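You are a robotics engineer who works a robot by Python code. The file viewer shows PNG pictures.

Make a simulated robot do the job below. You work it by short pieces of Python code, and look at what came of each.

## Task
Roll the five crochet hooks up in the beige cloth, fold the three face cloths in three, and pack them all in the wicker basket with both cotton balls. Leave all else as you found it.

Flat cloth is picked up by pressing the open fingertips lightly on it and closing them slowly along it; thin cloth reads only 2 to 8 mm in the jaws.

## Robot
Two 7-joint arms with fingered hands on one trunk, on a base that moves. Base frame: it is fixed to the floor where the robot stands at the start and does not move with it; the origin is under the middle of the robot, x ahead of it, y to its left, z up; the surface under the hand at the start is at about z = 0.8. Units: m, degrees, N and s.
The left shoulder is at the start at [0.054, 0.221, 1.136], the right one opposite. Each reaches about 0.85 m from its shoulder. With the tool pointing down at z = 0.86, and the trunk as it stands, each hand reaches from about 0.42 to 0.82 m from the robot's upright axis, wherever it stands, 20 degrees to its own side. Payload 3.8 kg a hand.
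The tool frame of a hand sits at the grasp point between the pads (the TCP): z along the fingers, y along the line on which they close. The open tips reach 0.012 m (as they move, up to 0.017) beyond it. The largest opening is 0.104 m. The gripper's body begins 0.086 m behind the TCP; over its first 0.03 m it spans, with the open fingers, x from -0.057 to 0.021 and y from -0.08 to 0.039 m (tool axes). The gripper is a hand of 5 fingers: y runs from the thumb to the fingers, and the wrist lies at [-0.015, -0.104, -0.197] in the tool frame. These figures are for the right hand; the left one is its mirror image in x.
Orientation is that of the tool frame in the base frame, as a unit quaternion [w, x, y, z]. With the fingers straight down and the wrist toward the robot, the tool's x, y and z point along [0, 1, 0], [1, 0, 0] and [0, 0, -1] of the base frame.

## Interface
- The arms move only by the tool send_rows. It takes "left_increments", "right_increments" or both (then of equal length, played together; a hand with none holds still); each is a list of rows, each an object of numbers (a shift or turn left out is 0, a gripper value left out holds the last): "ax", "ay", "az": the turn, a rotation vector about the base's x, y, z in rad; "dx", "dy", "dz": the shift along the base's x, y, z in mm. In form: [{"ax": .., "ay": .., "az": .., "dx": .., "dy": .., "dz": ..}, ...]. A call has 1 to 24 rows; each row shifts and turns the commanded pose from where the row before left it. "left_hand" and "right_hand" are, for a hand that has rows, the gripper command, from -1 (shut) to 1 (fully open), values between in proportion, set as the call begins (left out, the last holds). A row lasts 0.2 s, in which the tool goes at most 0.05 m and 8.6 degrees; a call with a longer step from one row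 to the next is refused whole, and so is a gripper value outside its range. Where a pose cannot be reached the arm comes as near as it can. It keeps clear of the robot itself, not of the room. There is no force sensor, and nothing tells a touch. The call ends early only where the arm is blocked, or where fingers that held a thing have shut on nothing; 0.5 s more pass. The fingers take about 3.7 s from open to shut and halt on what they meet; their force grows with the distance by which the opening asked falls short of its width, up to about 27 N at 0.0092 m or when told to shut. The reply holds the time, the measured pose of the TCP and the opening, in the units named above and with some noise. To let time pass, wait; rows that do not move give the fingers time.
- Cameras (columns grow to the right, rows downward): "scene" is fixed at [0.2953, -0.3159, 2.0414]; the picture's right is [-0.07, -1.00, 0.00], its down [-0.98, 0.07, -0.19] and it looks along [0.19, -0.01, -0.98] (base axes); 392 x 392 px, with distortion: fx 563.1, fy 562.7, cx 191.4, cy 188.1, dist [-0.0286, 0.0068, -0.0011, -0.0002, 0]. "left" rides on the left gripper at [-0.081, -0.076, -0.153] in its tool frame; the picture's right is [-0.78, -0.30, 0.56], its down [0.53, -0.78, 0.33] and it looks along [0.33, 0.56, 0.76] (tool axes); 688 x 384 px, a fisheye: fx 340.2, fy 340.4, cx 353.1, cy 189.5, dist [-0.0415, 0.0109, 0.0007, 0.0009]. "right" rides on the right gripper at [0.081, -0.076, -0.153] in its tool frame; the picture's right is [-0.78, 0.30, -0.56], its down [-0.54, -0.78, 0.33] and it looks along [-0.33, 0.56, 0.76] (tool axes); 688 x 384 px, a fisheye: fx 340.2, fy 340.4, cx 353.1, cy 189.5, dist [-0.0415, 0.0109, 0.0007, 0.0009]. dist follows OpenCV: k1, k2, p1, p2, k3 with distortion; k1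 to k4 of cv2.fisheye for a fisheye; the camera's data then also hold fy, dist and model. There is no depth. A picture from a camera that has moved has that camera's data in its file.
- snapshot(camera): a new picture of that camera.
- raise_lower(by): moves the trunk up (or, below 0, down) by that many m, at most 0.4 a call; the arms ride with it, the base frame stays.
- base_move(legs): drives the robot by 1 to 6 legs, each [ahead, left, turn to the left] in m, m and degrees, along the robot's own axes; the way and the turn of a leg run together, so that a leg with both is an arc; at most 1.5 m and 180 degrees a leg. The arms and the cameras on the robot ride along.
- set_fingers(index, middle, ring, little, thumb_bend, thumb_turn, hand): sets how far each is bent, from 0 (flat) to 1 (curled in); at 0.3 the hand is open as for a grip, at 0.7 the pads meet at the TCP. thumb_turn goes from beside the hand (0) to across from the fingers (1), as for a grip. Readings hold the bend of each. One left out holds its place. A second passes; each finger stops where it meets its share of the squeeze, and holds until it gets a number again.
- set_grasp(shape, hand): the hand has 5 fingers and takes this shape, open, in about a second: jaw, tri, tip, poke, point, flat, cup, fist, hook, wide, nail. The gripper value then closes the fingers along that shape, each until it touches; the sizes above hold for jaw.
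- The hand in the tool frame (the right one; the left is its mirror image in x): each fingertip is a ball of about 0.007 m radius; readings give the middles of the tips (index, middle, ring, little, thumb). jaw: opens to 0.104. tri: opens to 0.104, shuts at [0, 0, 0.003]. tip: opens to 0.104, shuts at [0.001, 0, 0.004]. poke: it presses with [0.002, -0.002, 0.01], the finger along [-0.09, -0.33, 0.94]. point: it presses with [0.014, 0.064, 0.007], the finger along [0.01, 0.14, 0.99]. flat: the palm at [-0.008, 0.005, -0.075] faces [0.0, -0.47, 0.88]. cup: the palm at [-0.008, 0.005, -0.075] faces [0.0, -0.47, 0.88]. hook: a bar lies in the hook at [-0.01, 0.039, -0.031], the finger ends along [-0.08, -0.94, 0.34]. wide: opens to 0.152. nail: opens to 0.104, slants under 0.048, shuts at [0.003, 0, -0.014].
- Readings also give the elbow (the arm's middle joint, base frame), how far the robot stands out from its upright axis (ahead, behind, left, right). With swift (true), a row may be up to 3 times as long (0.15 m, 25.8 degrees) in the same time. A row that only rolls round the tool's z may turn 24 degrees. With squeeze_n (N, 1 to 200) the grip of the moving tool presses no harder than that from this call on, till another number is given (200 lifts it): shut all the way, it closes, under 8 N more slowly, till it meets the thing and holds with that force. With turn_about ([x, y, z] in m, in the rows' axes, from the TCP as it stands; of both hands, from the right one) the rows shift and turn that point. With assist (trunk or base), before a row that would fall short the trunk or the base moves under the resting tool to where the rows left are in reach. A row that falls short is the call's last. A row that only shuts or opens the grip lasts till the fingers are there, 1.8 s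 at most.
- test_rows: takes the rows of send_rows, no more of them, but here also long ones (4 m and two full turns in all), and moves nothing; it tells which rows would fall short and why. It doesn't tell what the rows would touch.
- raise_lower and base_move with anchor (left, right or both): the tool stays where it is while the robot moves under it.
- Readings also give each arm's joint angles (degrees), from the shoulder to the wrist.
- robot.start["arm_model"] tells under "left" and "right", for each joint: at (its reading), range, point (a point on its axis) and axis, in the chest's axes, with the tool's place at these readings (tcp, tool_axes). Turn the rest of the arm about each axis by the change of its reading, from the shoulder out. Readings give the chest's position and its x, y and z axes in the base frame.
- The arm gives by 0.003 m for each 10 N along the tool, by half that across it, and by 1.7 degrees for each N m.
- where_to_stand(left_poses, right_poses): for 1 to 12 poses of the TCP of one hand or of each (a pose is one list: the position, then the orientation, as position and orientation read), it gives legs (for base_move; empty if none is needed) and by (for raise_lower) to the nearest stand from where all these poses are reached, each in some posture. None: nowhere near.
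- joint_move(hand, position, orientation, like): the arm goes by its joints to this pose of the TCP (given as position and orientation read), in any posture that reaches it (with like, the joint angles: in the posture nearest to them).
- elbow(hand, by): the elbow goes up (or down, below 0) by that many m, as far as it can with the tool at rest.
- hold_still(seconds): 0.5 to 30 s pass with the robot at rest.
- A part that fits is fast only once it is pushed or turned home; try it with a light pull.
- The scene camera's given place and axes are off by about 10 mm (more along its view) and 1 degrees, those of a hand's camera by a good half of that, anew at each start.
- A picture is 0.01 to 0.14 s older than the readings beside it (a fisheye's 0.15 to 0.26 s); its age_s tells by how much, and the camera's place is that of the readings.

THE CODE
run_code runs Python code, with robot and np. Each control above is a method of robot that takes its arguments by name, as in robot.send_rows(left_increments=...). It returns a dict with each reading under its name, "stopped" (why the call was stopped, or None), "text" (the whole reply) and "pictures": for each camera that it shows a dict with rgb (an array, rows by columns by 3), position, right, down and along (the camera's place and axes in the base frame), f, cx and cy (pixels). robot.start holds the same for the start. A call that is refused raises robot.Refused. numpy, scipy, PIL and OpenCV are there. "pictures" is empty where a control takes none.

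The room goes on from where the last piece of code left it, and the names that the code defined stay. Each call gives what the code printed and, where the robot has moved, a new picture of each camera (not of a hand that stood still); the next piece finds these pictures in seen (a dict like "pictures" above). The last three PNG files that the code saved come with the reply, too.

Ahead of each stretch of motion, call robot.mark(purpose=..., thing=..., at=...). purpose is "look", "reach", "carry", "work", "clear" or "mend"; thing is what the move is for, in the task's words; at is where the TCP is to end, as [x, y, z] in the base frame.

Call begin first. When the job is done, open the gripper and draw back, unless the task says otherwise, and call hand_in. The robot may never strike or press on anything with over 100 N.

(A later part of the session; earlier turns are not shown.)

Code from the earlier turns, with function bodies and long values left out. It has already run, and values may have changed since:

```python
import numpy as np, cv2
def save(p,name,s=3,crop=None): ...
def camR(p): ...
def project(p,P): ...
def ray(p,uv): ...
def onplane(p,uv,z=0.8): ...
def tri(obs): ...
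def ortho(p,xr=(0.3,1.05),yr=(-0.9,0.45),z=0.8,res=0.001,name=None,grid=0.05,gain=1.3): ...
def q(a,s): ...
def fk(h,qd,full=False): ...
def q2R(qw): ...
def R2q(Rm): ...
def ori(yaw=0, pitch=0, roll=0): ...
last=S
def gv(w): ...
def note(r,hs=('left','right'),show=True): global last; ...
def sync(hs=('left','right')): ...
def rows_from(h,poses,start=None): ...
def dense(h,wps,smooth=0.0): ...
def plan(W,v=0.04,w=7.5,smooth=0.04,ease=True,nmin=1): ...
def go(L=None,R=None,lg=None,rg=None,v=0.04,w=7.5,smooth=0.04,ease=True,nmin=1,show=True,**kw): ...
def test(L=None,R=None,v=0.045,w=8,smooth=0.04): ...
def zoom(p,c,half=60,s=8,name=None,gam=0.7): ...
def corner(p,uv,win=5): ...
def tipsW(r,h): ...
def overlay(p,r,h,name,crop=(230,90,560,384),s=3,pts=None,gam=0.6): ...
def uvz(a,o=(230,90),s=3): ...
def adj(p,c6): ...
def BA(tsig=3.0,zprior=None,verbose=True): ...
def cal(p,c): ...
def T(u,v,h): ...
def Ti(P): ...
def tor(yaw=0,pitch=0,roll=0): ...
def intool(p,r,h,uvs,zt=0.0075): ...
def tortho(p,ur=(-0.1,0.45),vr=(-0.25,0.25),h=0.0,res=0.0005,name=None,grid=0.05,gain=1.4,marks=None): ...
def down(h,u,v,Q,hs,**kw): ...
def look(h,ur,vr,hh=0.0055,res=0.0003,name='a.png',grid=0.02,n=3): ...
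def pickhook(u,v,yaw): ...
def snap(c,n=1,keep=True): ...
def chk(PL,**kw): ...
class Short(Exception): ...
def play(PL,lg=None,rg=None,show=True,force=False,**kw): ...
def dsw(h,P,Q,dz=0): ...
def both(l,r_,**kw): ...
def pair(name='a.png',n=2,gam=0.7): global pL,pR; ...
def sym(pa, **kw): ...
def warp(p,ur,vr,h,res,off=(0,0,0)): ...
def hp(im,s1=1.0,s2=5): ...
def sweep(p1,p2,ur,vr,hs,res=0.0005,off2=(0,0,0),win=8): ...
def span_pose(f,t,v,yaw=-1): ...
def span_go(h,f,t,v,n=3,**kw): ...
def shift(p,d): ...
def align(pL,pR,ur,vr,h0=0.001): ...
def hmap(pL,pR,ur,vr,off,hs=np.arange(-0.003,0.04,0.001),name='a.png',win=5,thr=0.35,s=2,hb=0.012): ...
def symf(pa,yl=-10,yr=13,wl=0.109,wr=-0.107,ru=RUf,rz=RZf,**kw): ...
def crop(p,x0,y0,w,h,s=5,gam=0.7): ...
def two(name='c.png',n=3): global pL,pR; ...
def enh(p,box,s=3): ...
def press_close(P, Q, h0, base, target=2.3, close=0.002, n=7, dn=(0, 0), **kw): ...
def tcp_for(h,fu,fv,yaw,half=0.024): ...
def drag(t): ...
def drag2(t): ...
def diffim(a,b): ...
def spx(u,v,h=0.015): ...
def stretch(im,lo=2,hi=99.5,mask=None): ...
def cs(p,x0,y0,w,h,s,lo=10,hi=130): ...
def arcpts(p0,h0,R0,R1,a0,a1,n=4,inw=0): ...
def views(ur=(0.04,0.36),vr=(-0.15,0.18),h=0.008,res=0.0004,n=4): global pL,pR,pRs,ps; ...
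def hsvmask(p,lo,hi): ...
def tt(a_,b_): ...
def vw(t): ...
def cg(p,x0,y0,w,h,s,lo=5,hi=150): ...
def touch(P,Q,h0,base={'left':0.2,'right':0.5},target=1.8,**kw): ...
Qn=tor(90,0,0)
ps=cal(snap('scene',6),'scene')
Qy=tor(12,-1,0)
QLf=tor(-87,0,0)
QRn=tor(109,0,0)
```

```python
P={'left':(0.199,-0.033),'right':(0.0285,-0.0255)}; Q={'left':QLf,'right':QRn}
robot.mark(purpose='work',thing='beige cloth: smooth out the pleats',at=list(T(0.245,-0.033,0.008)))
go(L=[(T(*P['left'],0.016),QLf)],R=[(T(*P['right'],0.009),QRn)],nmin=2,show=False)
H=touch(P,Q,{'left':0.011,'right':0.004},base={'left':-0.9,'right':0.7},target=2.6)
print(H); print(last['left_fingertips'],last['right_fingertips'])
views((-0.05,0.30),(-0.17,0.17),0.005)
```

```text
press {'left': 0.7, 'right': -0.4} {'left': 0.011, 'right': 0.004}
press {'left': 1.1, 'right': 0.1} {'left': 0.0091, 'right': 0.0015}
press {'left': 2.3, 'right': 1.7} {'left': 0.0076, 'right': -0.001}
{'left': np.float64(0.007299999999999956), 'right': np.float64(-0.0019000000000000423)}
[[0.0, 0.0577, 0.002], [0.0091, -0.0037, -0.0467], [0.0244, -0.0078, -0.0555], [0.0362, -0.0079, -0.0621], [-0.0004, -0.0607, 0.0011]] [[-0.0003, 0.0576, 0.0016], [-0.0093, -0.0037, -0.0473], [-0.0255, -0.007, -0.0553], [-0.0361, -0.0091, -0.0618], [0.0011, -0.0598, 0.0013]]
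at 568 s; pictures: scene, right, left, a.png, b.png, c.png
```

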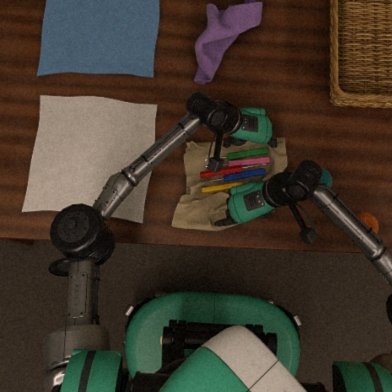

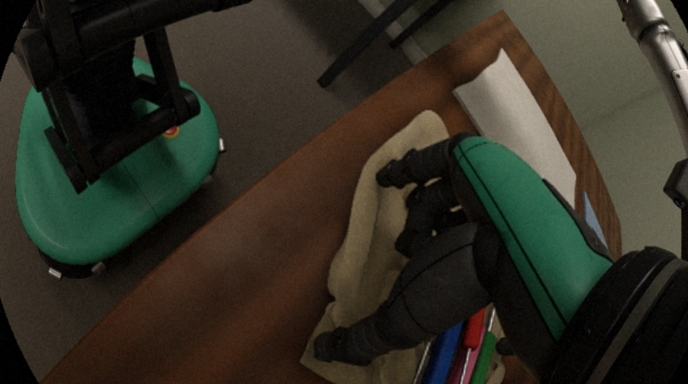

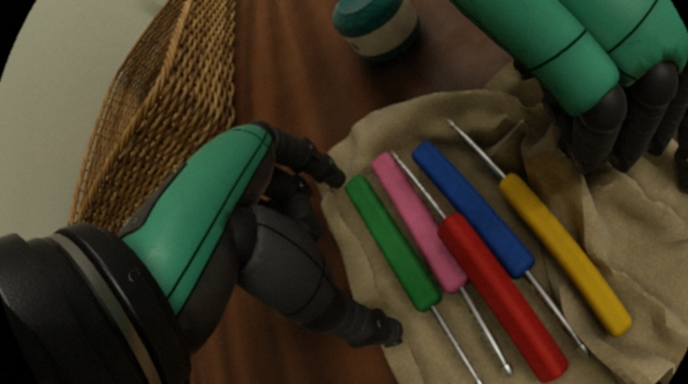

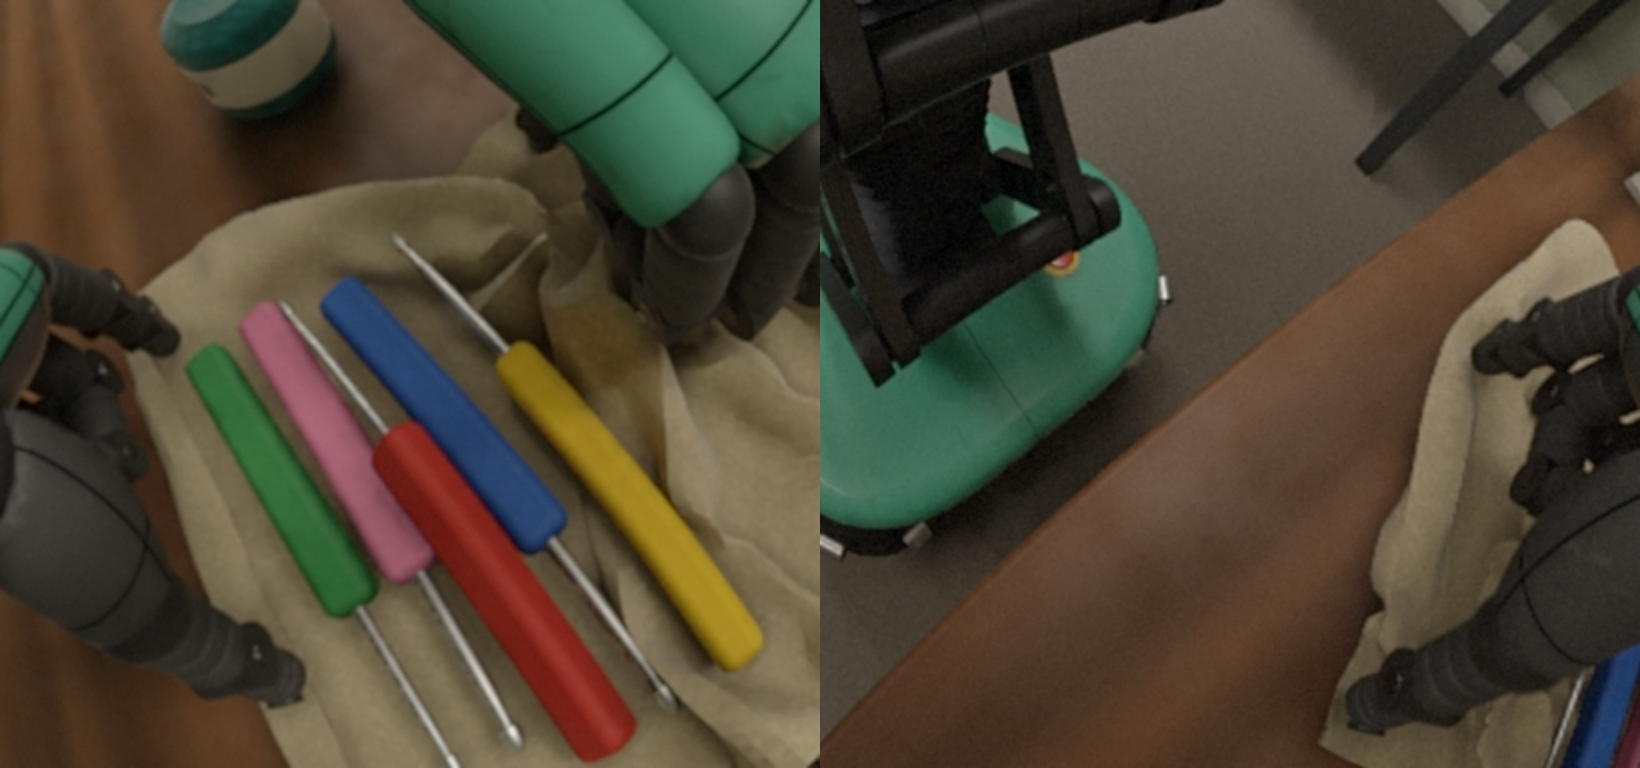

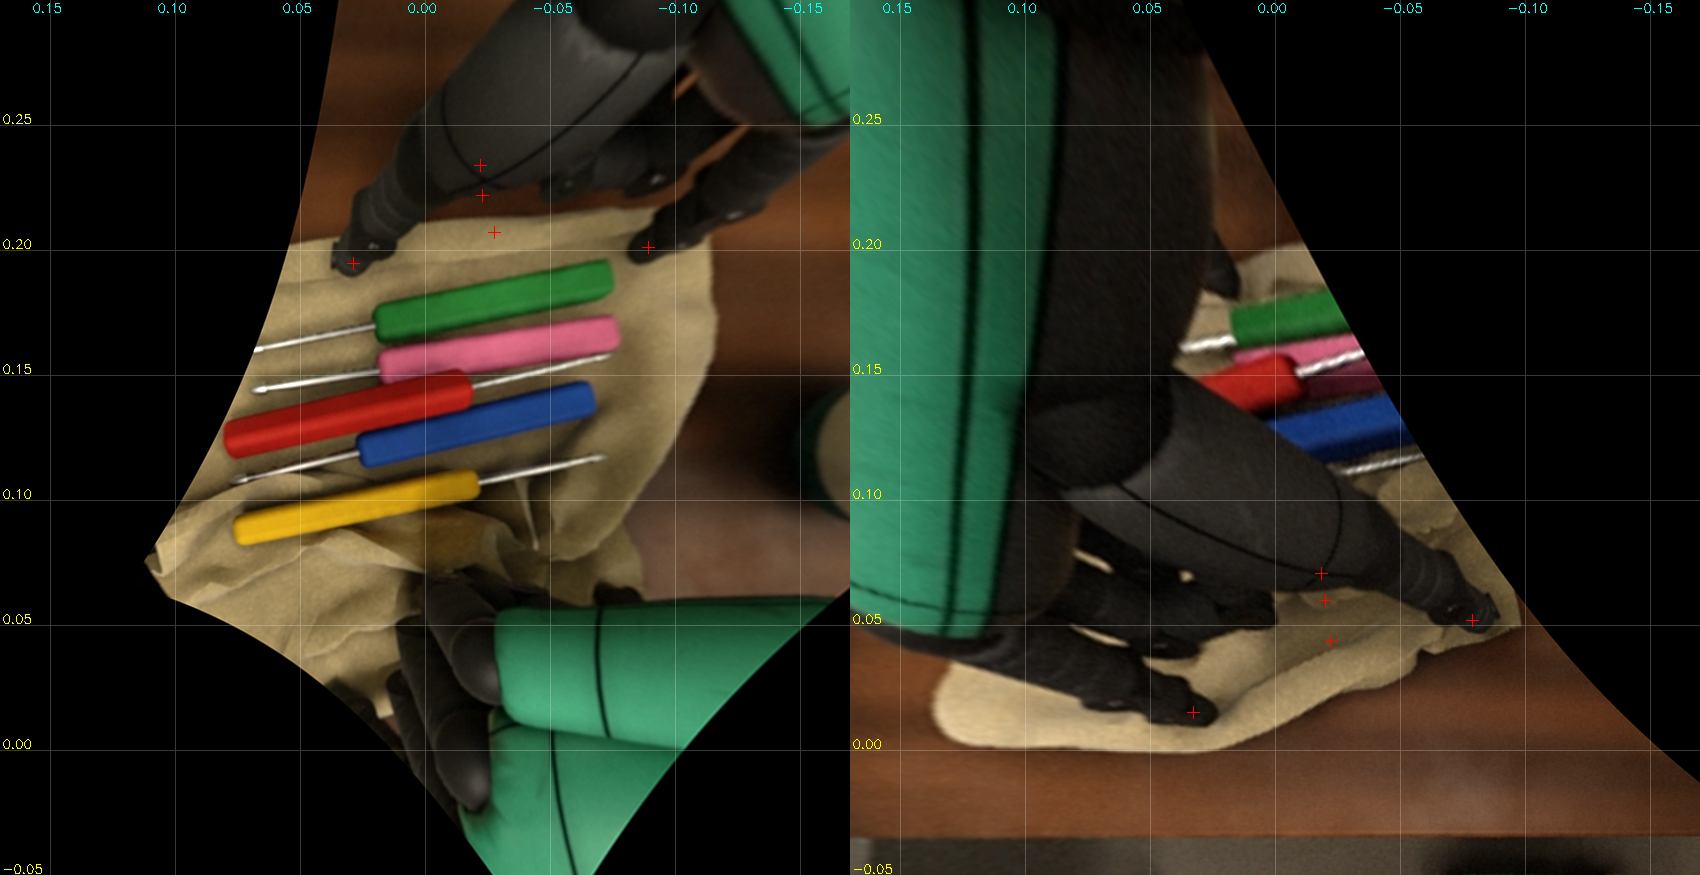

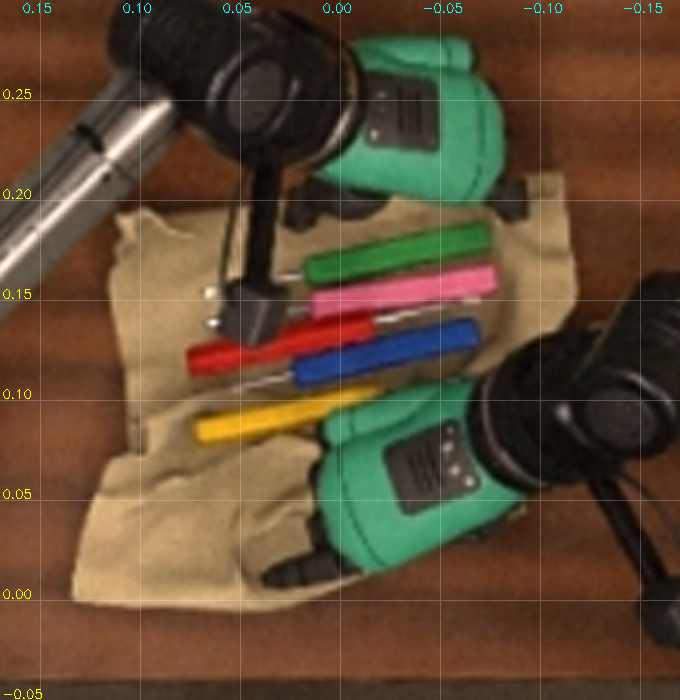

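```python
go(L=[(T(0.245,-0.033,0.0062),tor(-90,0,10))],R=[(T(0.006,-0.025,-0.002),tor(94,0,0))],v=0.007,w=3)
views((-0.05,0.32),(-0.17,0.17),0.005)
```

```text
left t 573.1 p [ 0.6468 -0.4711  0.8124] err mm [-2.6  0.4  4.2] rot [-0.8 -0.2 -0.2] w 0.0899 q [78.1, 10.5, -74.8, 51.2, 95.0, -56.7, -63.9]
right t 573.1 p [ 0.4135 -0.431   0.8038] err mm [-0.1  0.6  3.8] rot [-0.1 -0.2  0.3] w 0.094 q [41.9, 39.7, -49.8, 114.1, 74.9, -73.7, -40.7]
at 575 s; pictures: scene, right, left, a.png, b.png, c.png
```

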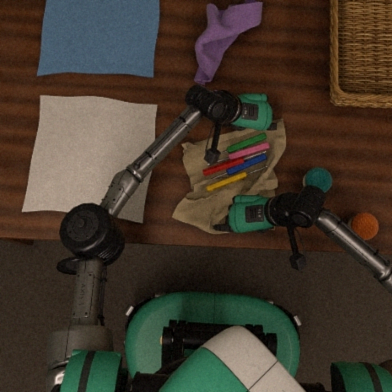

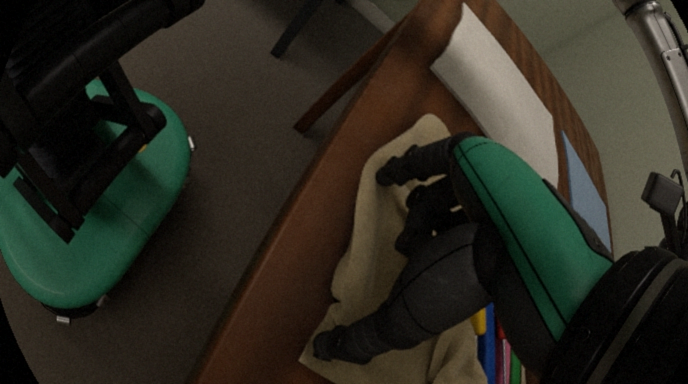

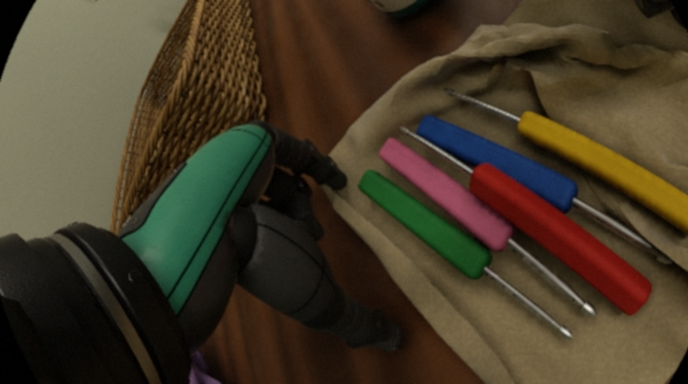

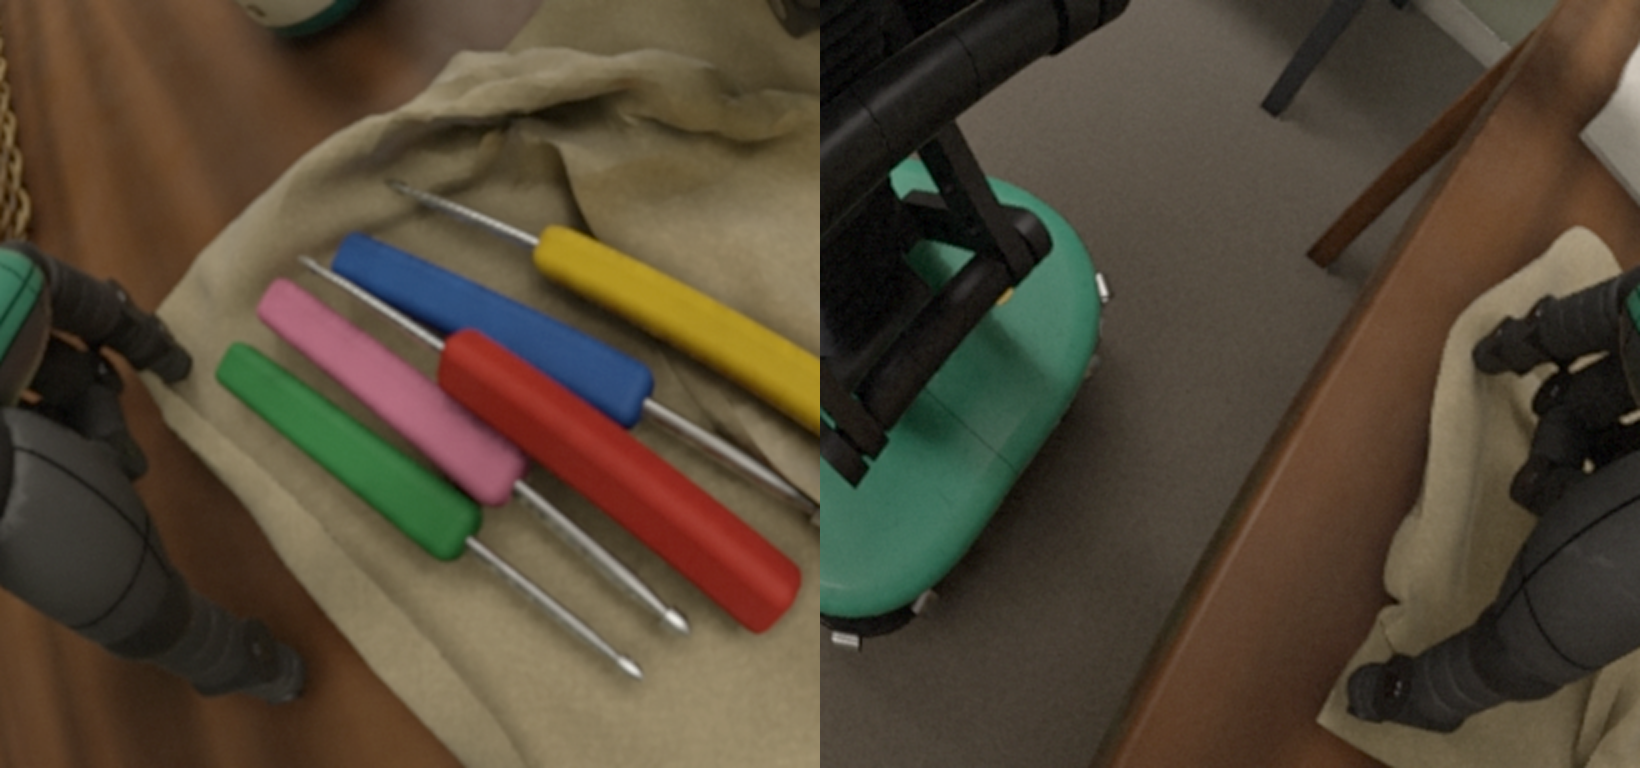

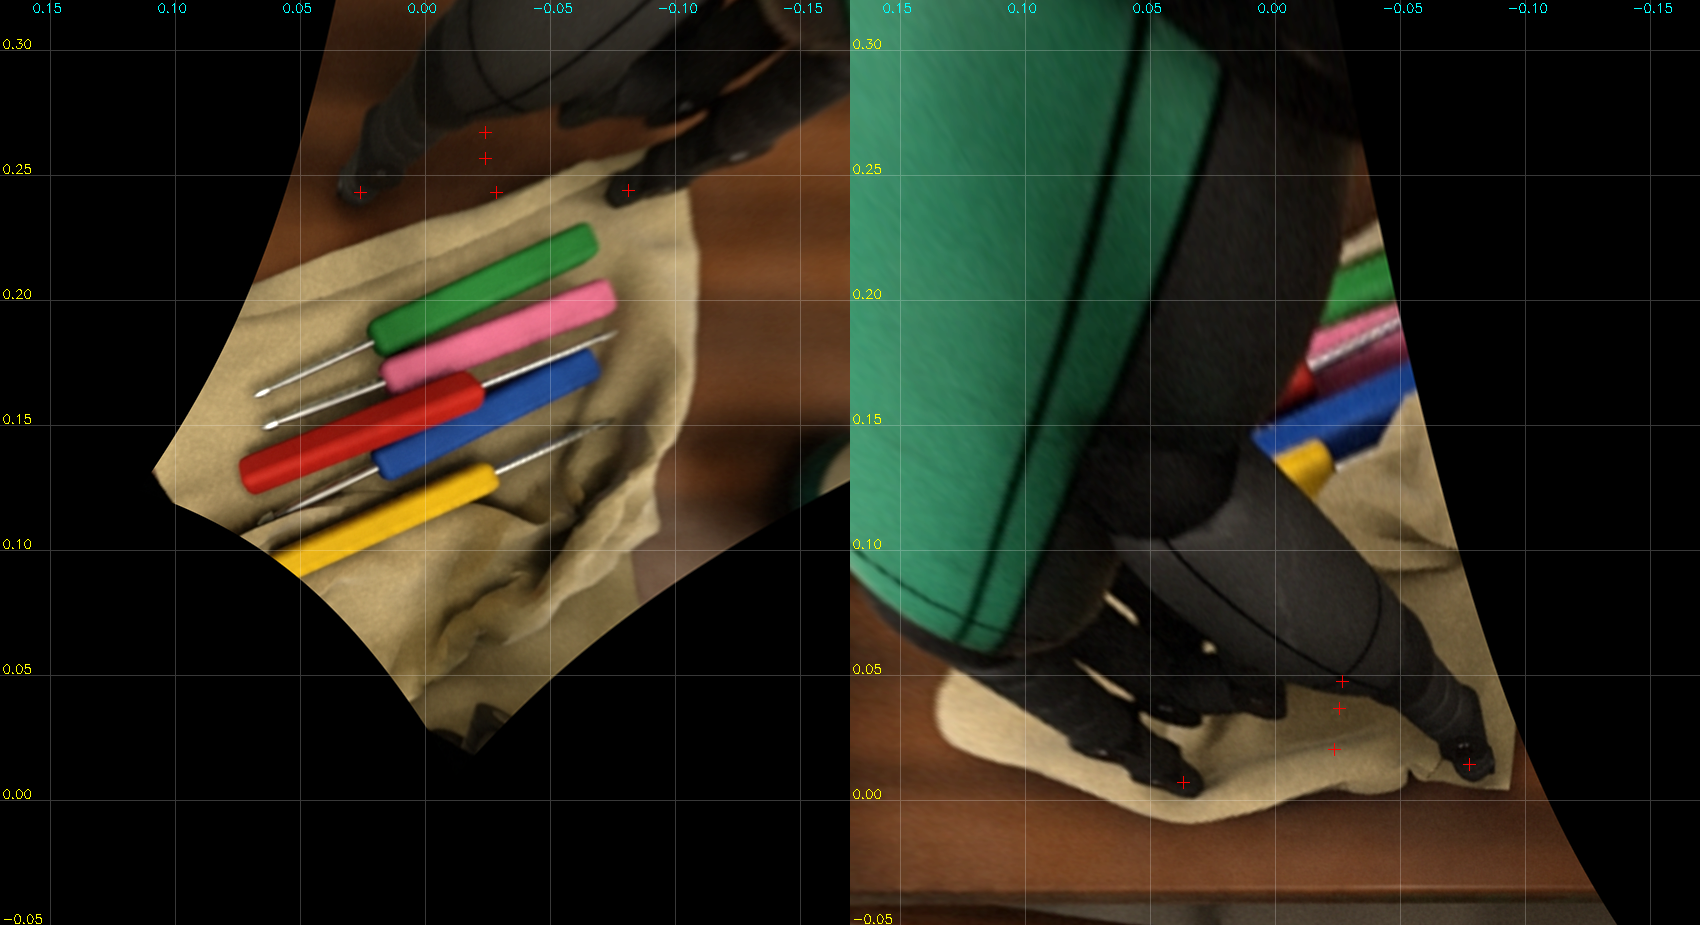

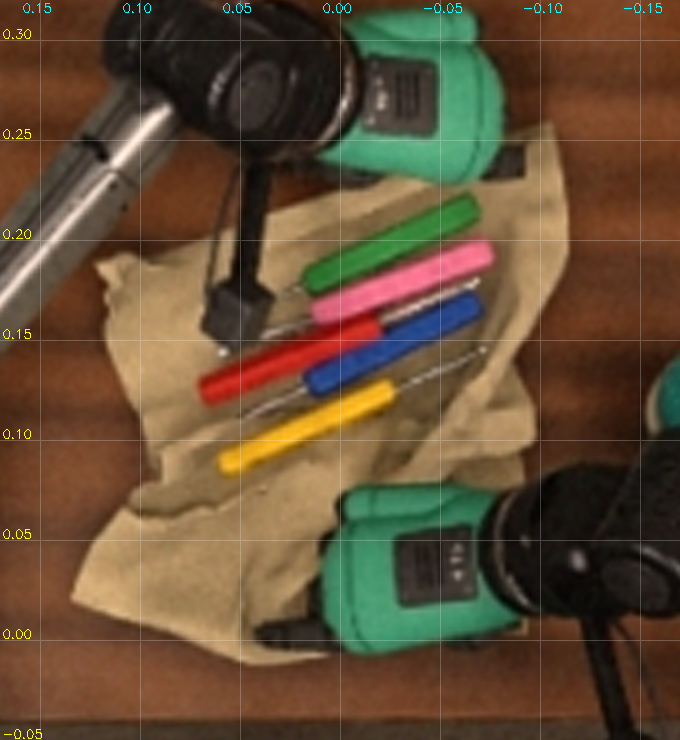

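```python
go(L=[(T(0.258,-0.040,0.0062),tor(-90,0,15))],R=[(T(-0.002,-0.027,-0.0025),tor(76,0,0))],v=0.005,w=3)
views((-0.05,0.32),(-0.17,0.17),0.005)
```

```text
left t 578.8 p [ 0.6589 -0.4792  0.8126] err mm [-2.4  1.   4.4] rot [-0.7  0.1 -0.4] w 0.0907 q [77.9, 9.9, -75.0, 51.3, 92.5, -53.0, -65.1]
right t 578.8 p [ 0.4047 -0.4304  0.805 ] err mm [-0.7  2.1  5.5] rot [ 0.9 -0.3  0.4] w 0.0891 q [35.7, 43.6, -47.8, 122.8, 62.9, -67.1, -19.9]
at 580 s; pictures: scene, right, left, a.png, b.png, c.png
```

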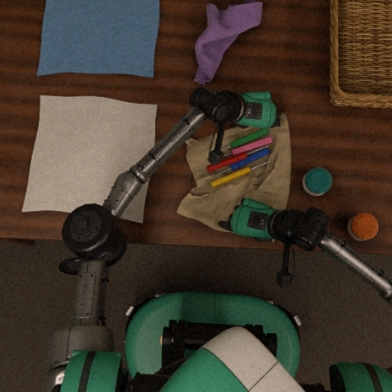

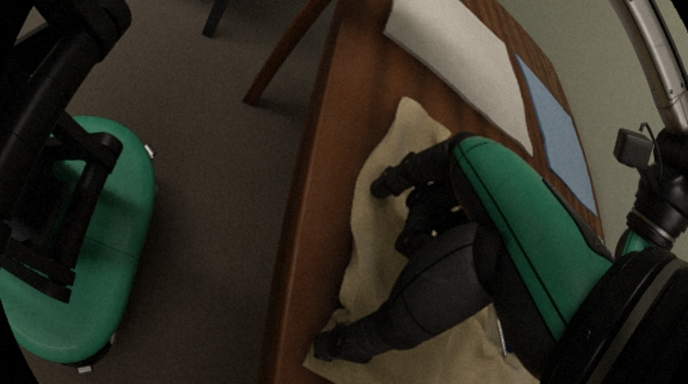

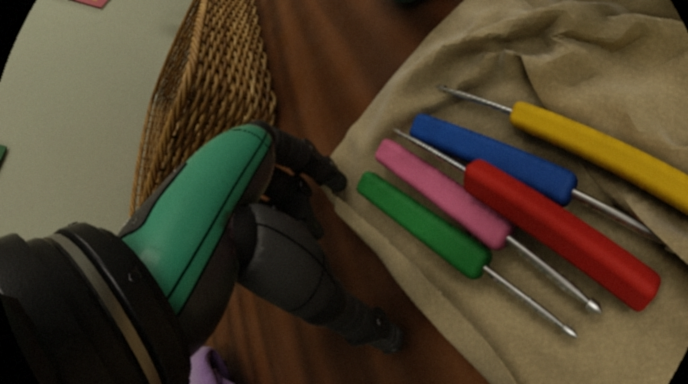

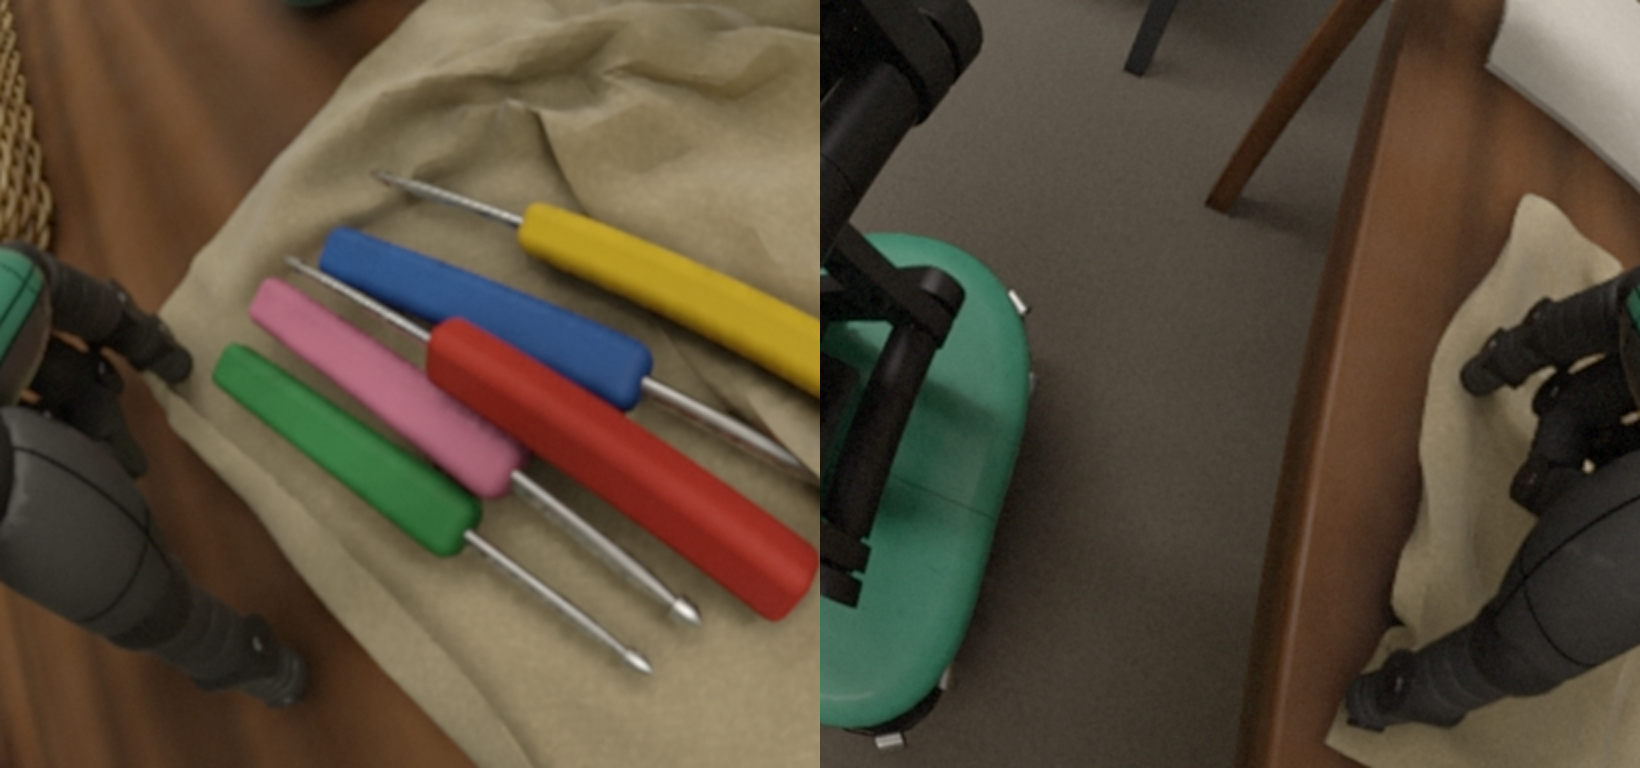

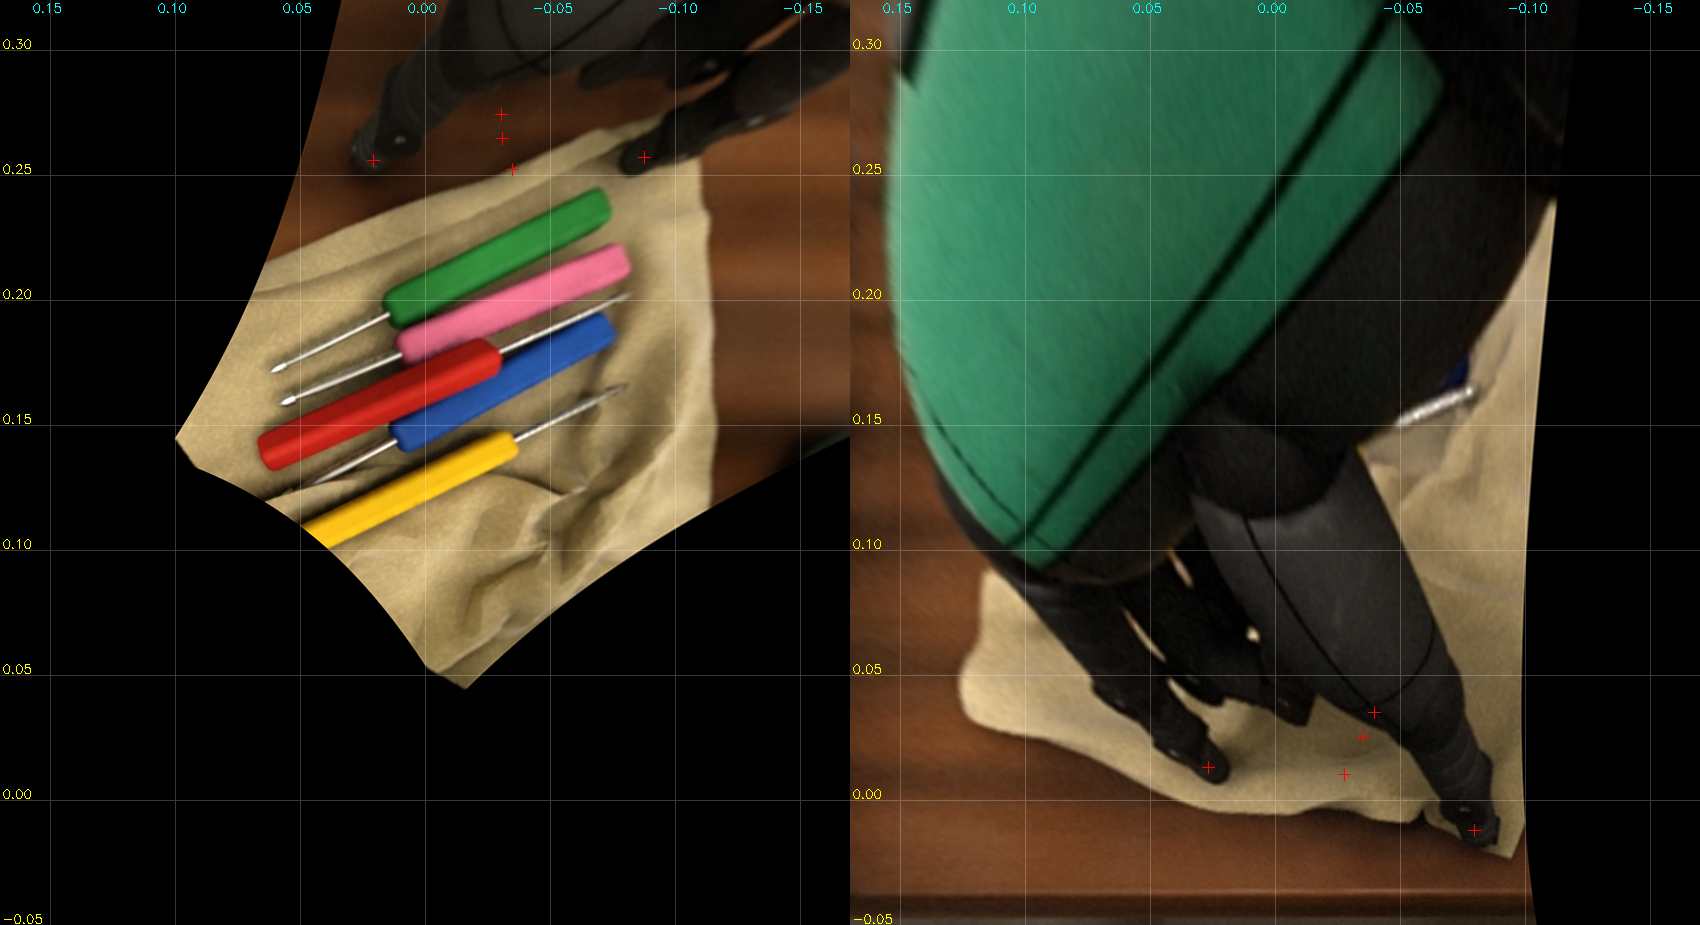

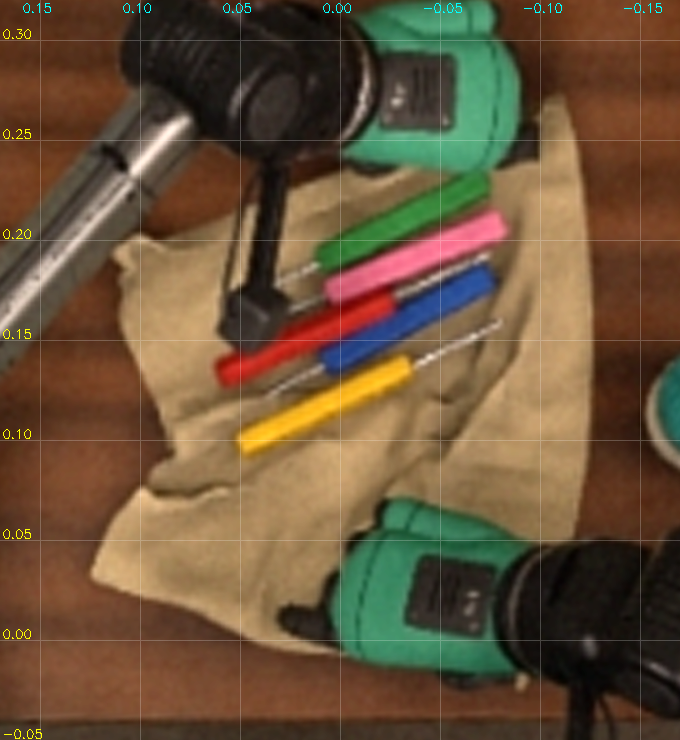

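```python
robot.mark(purpose='reach',thing='beige cloth, left half',at=list(T(0.215,0.03,0.03)))
go(L=[(T(0.255,-0.040,0.035),tor(-88,0,12)),(T(0.225,0.02,0.04),tor(-73,-1,3)),(T(0.213,0.030,0.03),tor(-70,-1.2,0))],
   R=[(T(0.0,-0.027,0.025),tor(76,0,0)),(T(0.015,0.035,0.03),tor(75,0,0)),(T(0.021,0.0445,0.022),tor(75,0,0))],v=0.03,smooth=0.02)
views((-0.05,0.32),(-0.17,0.17),0.005)
```

```text
left t 581.9 p [ 0.6253 -0.4033  0.8314] err mm [-0.8  1.5 -0.6] rot [ 0.2 -0.3  0.2] w 0.094 q [78.1, 28.2, -76.9, 73.8, 90.8, -54.1, -32.4]
right t 581.9 p [ 0.438  -0.3649  0.8256] err mm [ 0.2 -0.2  1.6] rot [0.1 0.3 0.4] w 0.0996 q [44.7, 29.2, -53.2, 115.0, 56.7, -73.4, -12.4]
at 583 s; pictures: scene, right, left, a.png, b.png, c.png
```

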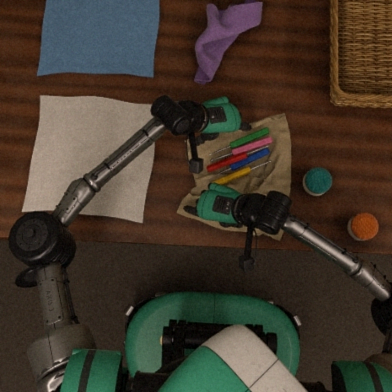

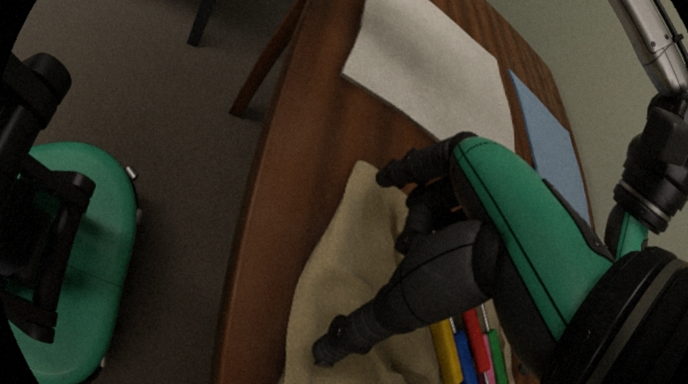

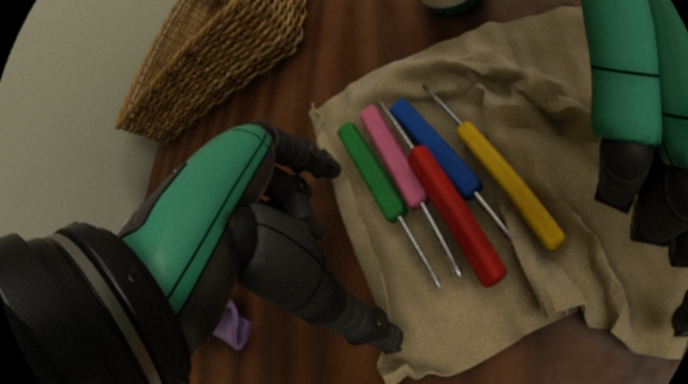

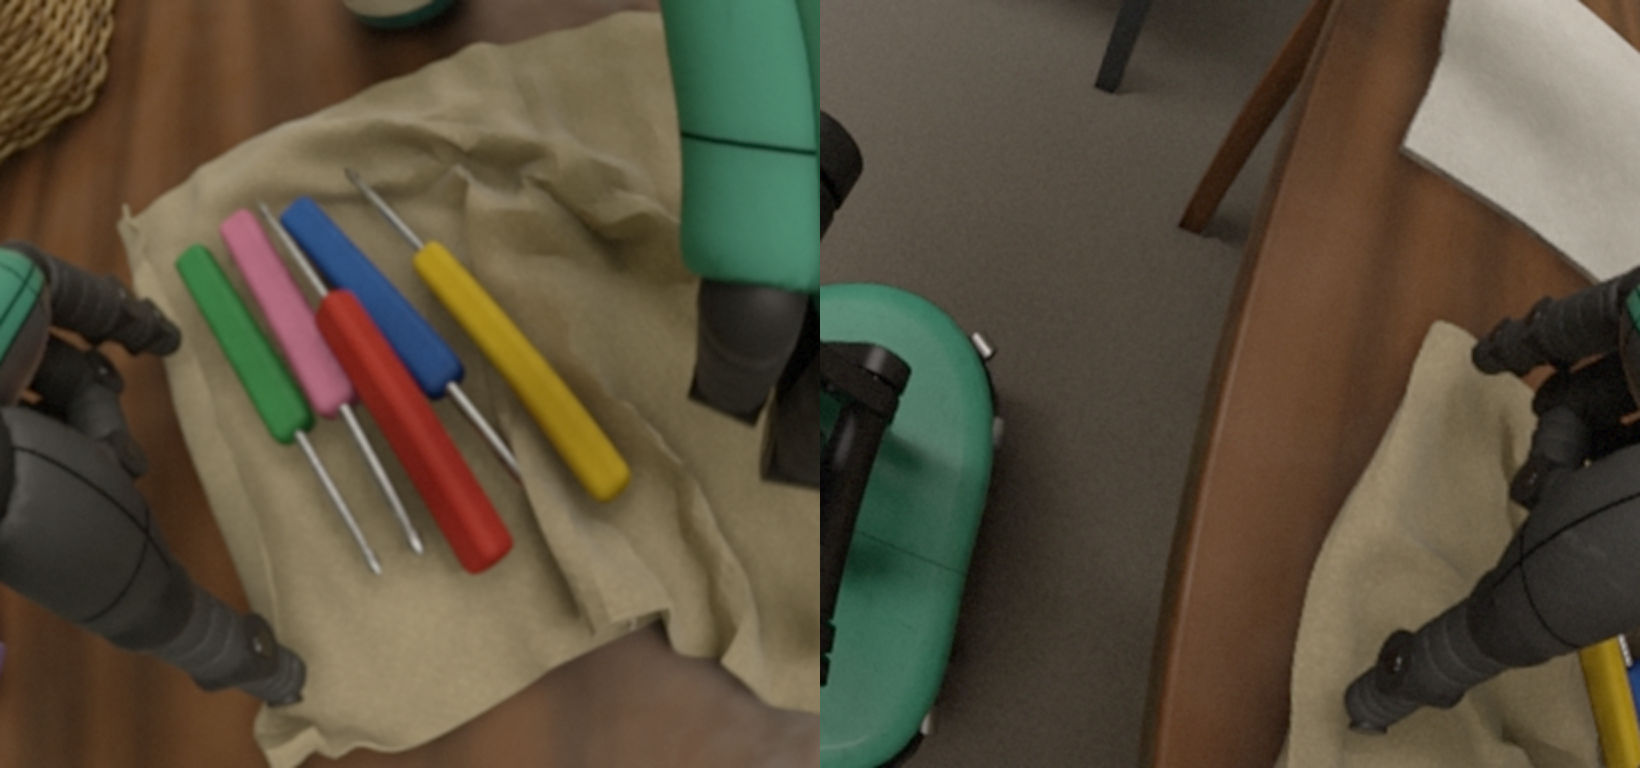

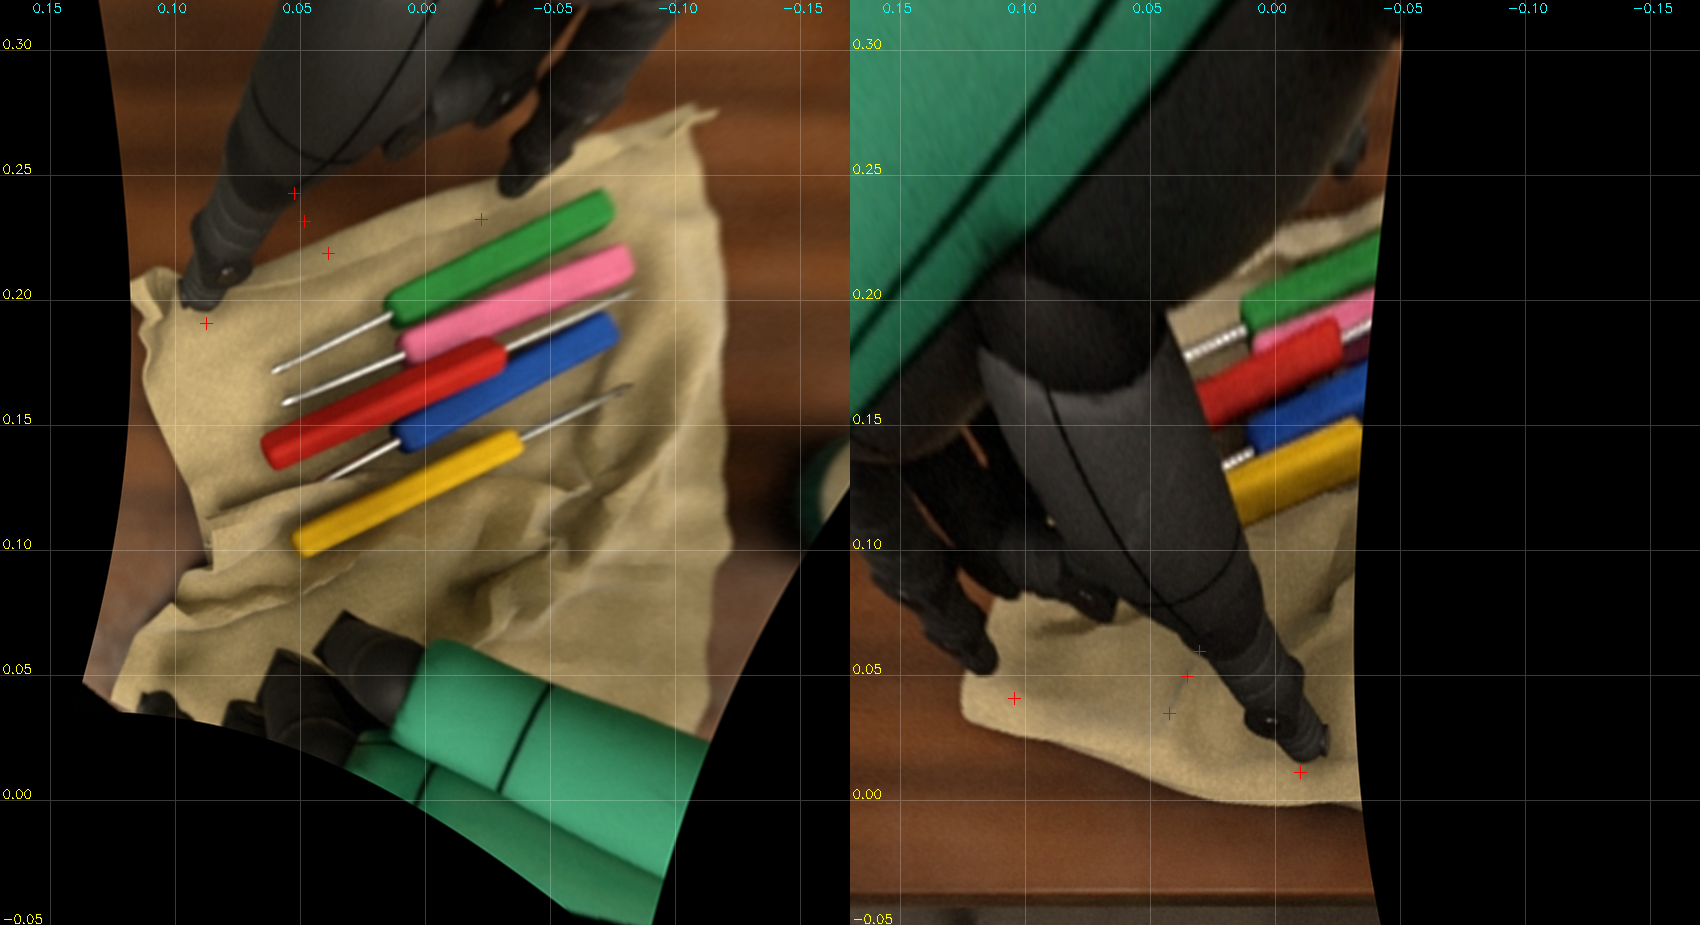

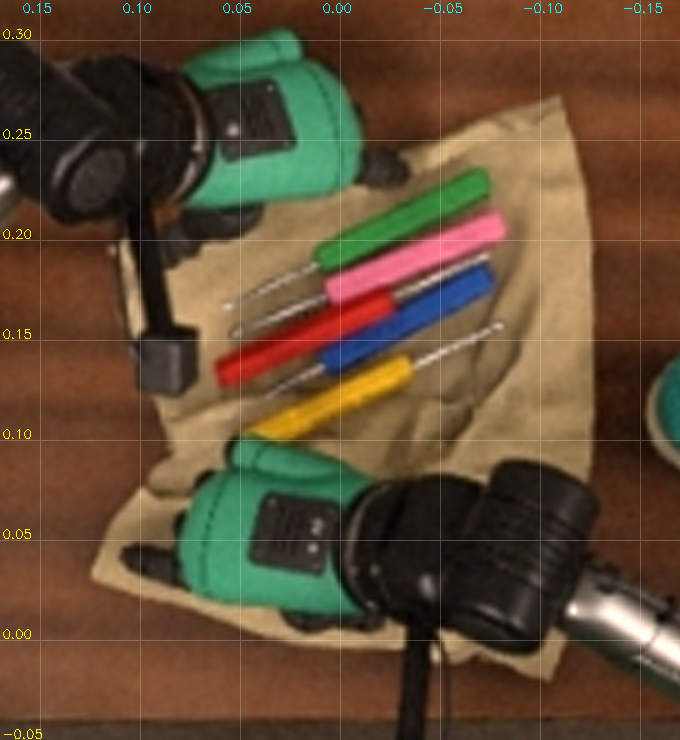

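```python
P={'left':(0.2135,0.028),'right':(0.021,0.0455)}; Q={'left':tor(-68,-1.6,0),'right':tor(75,1.0,0)}
robot.mark(purpose='work',thing='beige cloth: smooth out the left pleats',at=list(T(0.26,0.036,0.008)))
go(L=[(T(*P['left'],0.016),Q['left'])],R=[(T(*P['right'],0.008),Q['right'])],nmin=2,show=False)
H=touch(P,Q,{'left':0.0085,'right':0.0},base={'left':-0.6,'right':1.4},target=3.0)
print(H)
go(L=[(T(0.256,0.034,H['left']),tor(-85,-1.6,8))],R=[(T(-0.008,0.050,H['right']),tor(89,1.0,0))],v=0.007,w=3)
print(last['left_fingertips'],last['right_fingertips'])
views((-0.05,0.32),(-0.17,0.17),0.005)
```

```text
press {'left': 2.3, 'right': 1.3} {'left': 0.0085, 'right': 0.0}
{'left': np.float64(0.007800000000000035), 'right': np.float64(-0.0017000000000000751)}
left t 587.2 p [ 0.6669 -0.4058  0.8119] err mm [-2.3  0.8  2.1] rot [ 0.6 -0.1 -0. ] w 0.0967 q [77.9, 19.0, -74.2, 54.8, 97.8, -57.8, -63.1]
right t 587.2 p [ 0.4103 -0.3552  0.8045] err mm [0.5 0.2 4.2] rot [ 0.5 -0.3 -0. ] w 0.0986 q [44.4, 29.2, -56.3, 113.8, 62.5, -73.1, -25.5]
[[0.0002, 0.0576, 0.0016], [0.0091, -0.0037, -0.0467], [0.0244, -0.0078, -0.0555], [0.0362, -0.0079, -0.0621], [0.0012, -0.059, 0.0016]] [[0.0001, 0.0578, 0.0016], [-0.0093, -0.0037, -0.0473], [-0.0255, -0.007, -0.0553], [-0.0361, -0.0091, -0.0618], [0.0004, -0.0587, 0.0013]]
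at 587 s; pictures: scene, right, left, a.png, b.png, c.png
```

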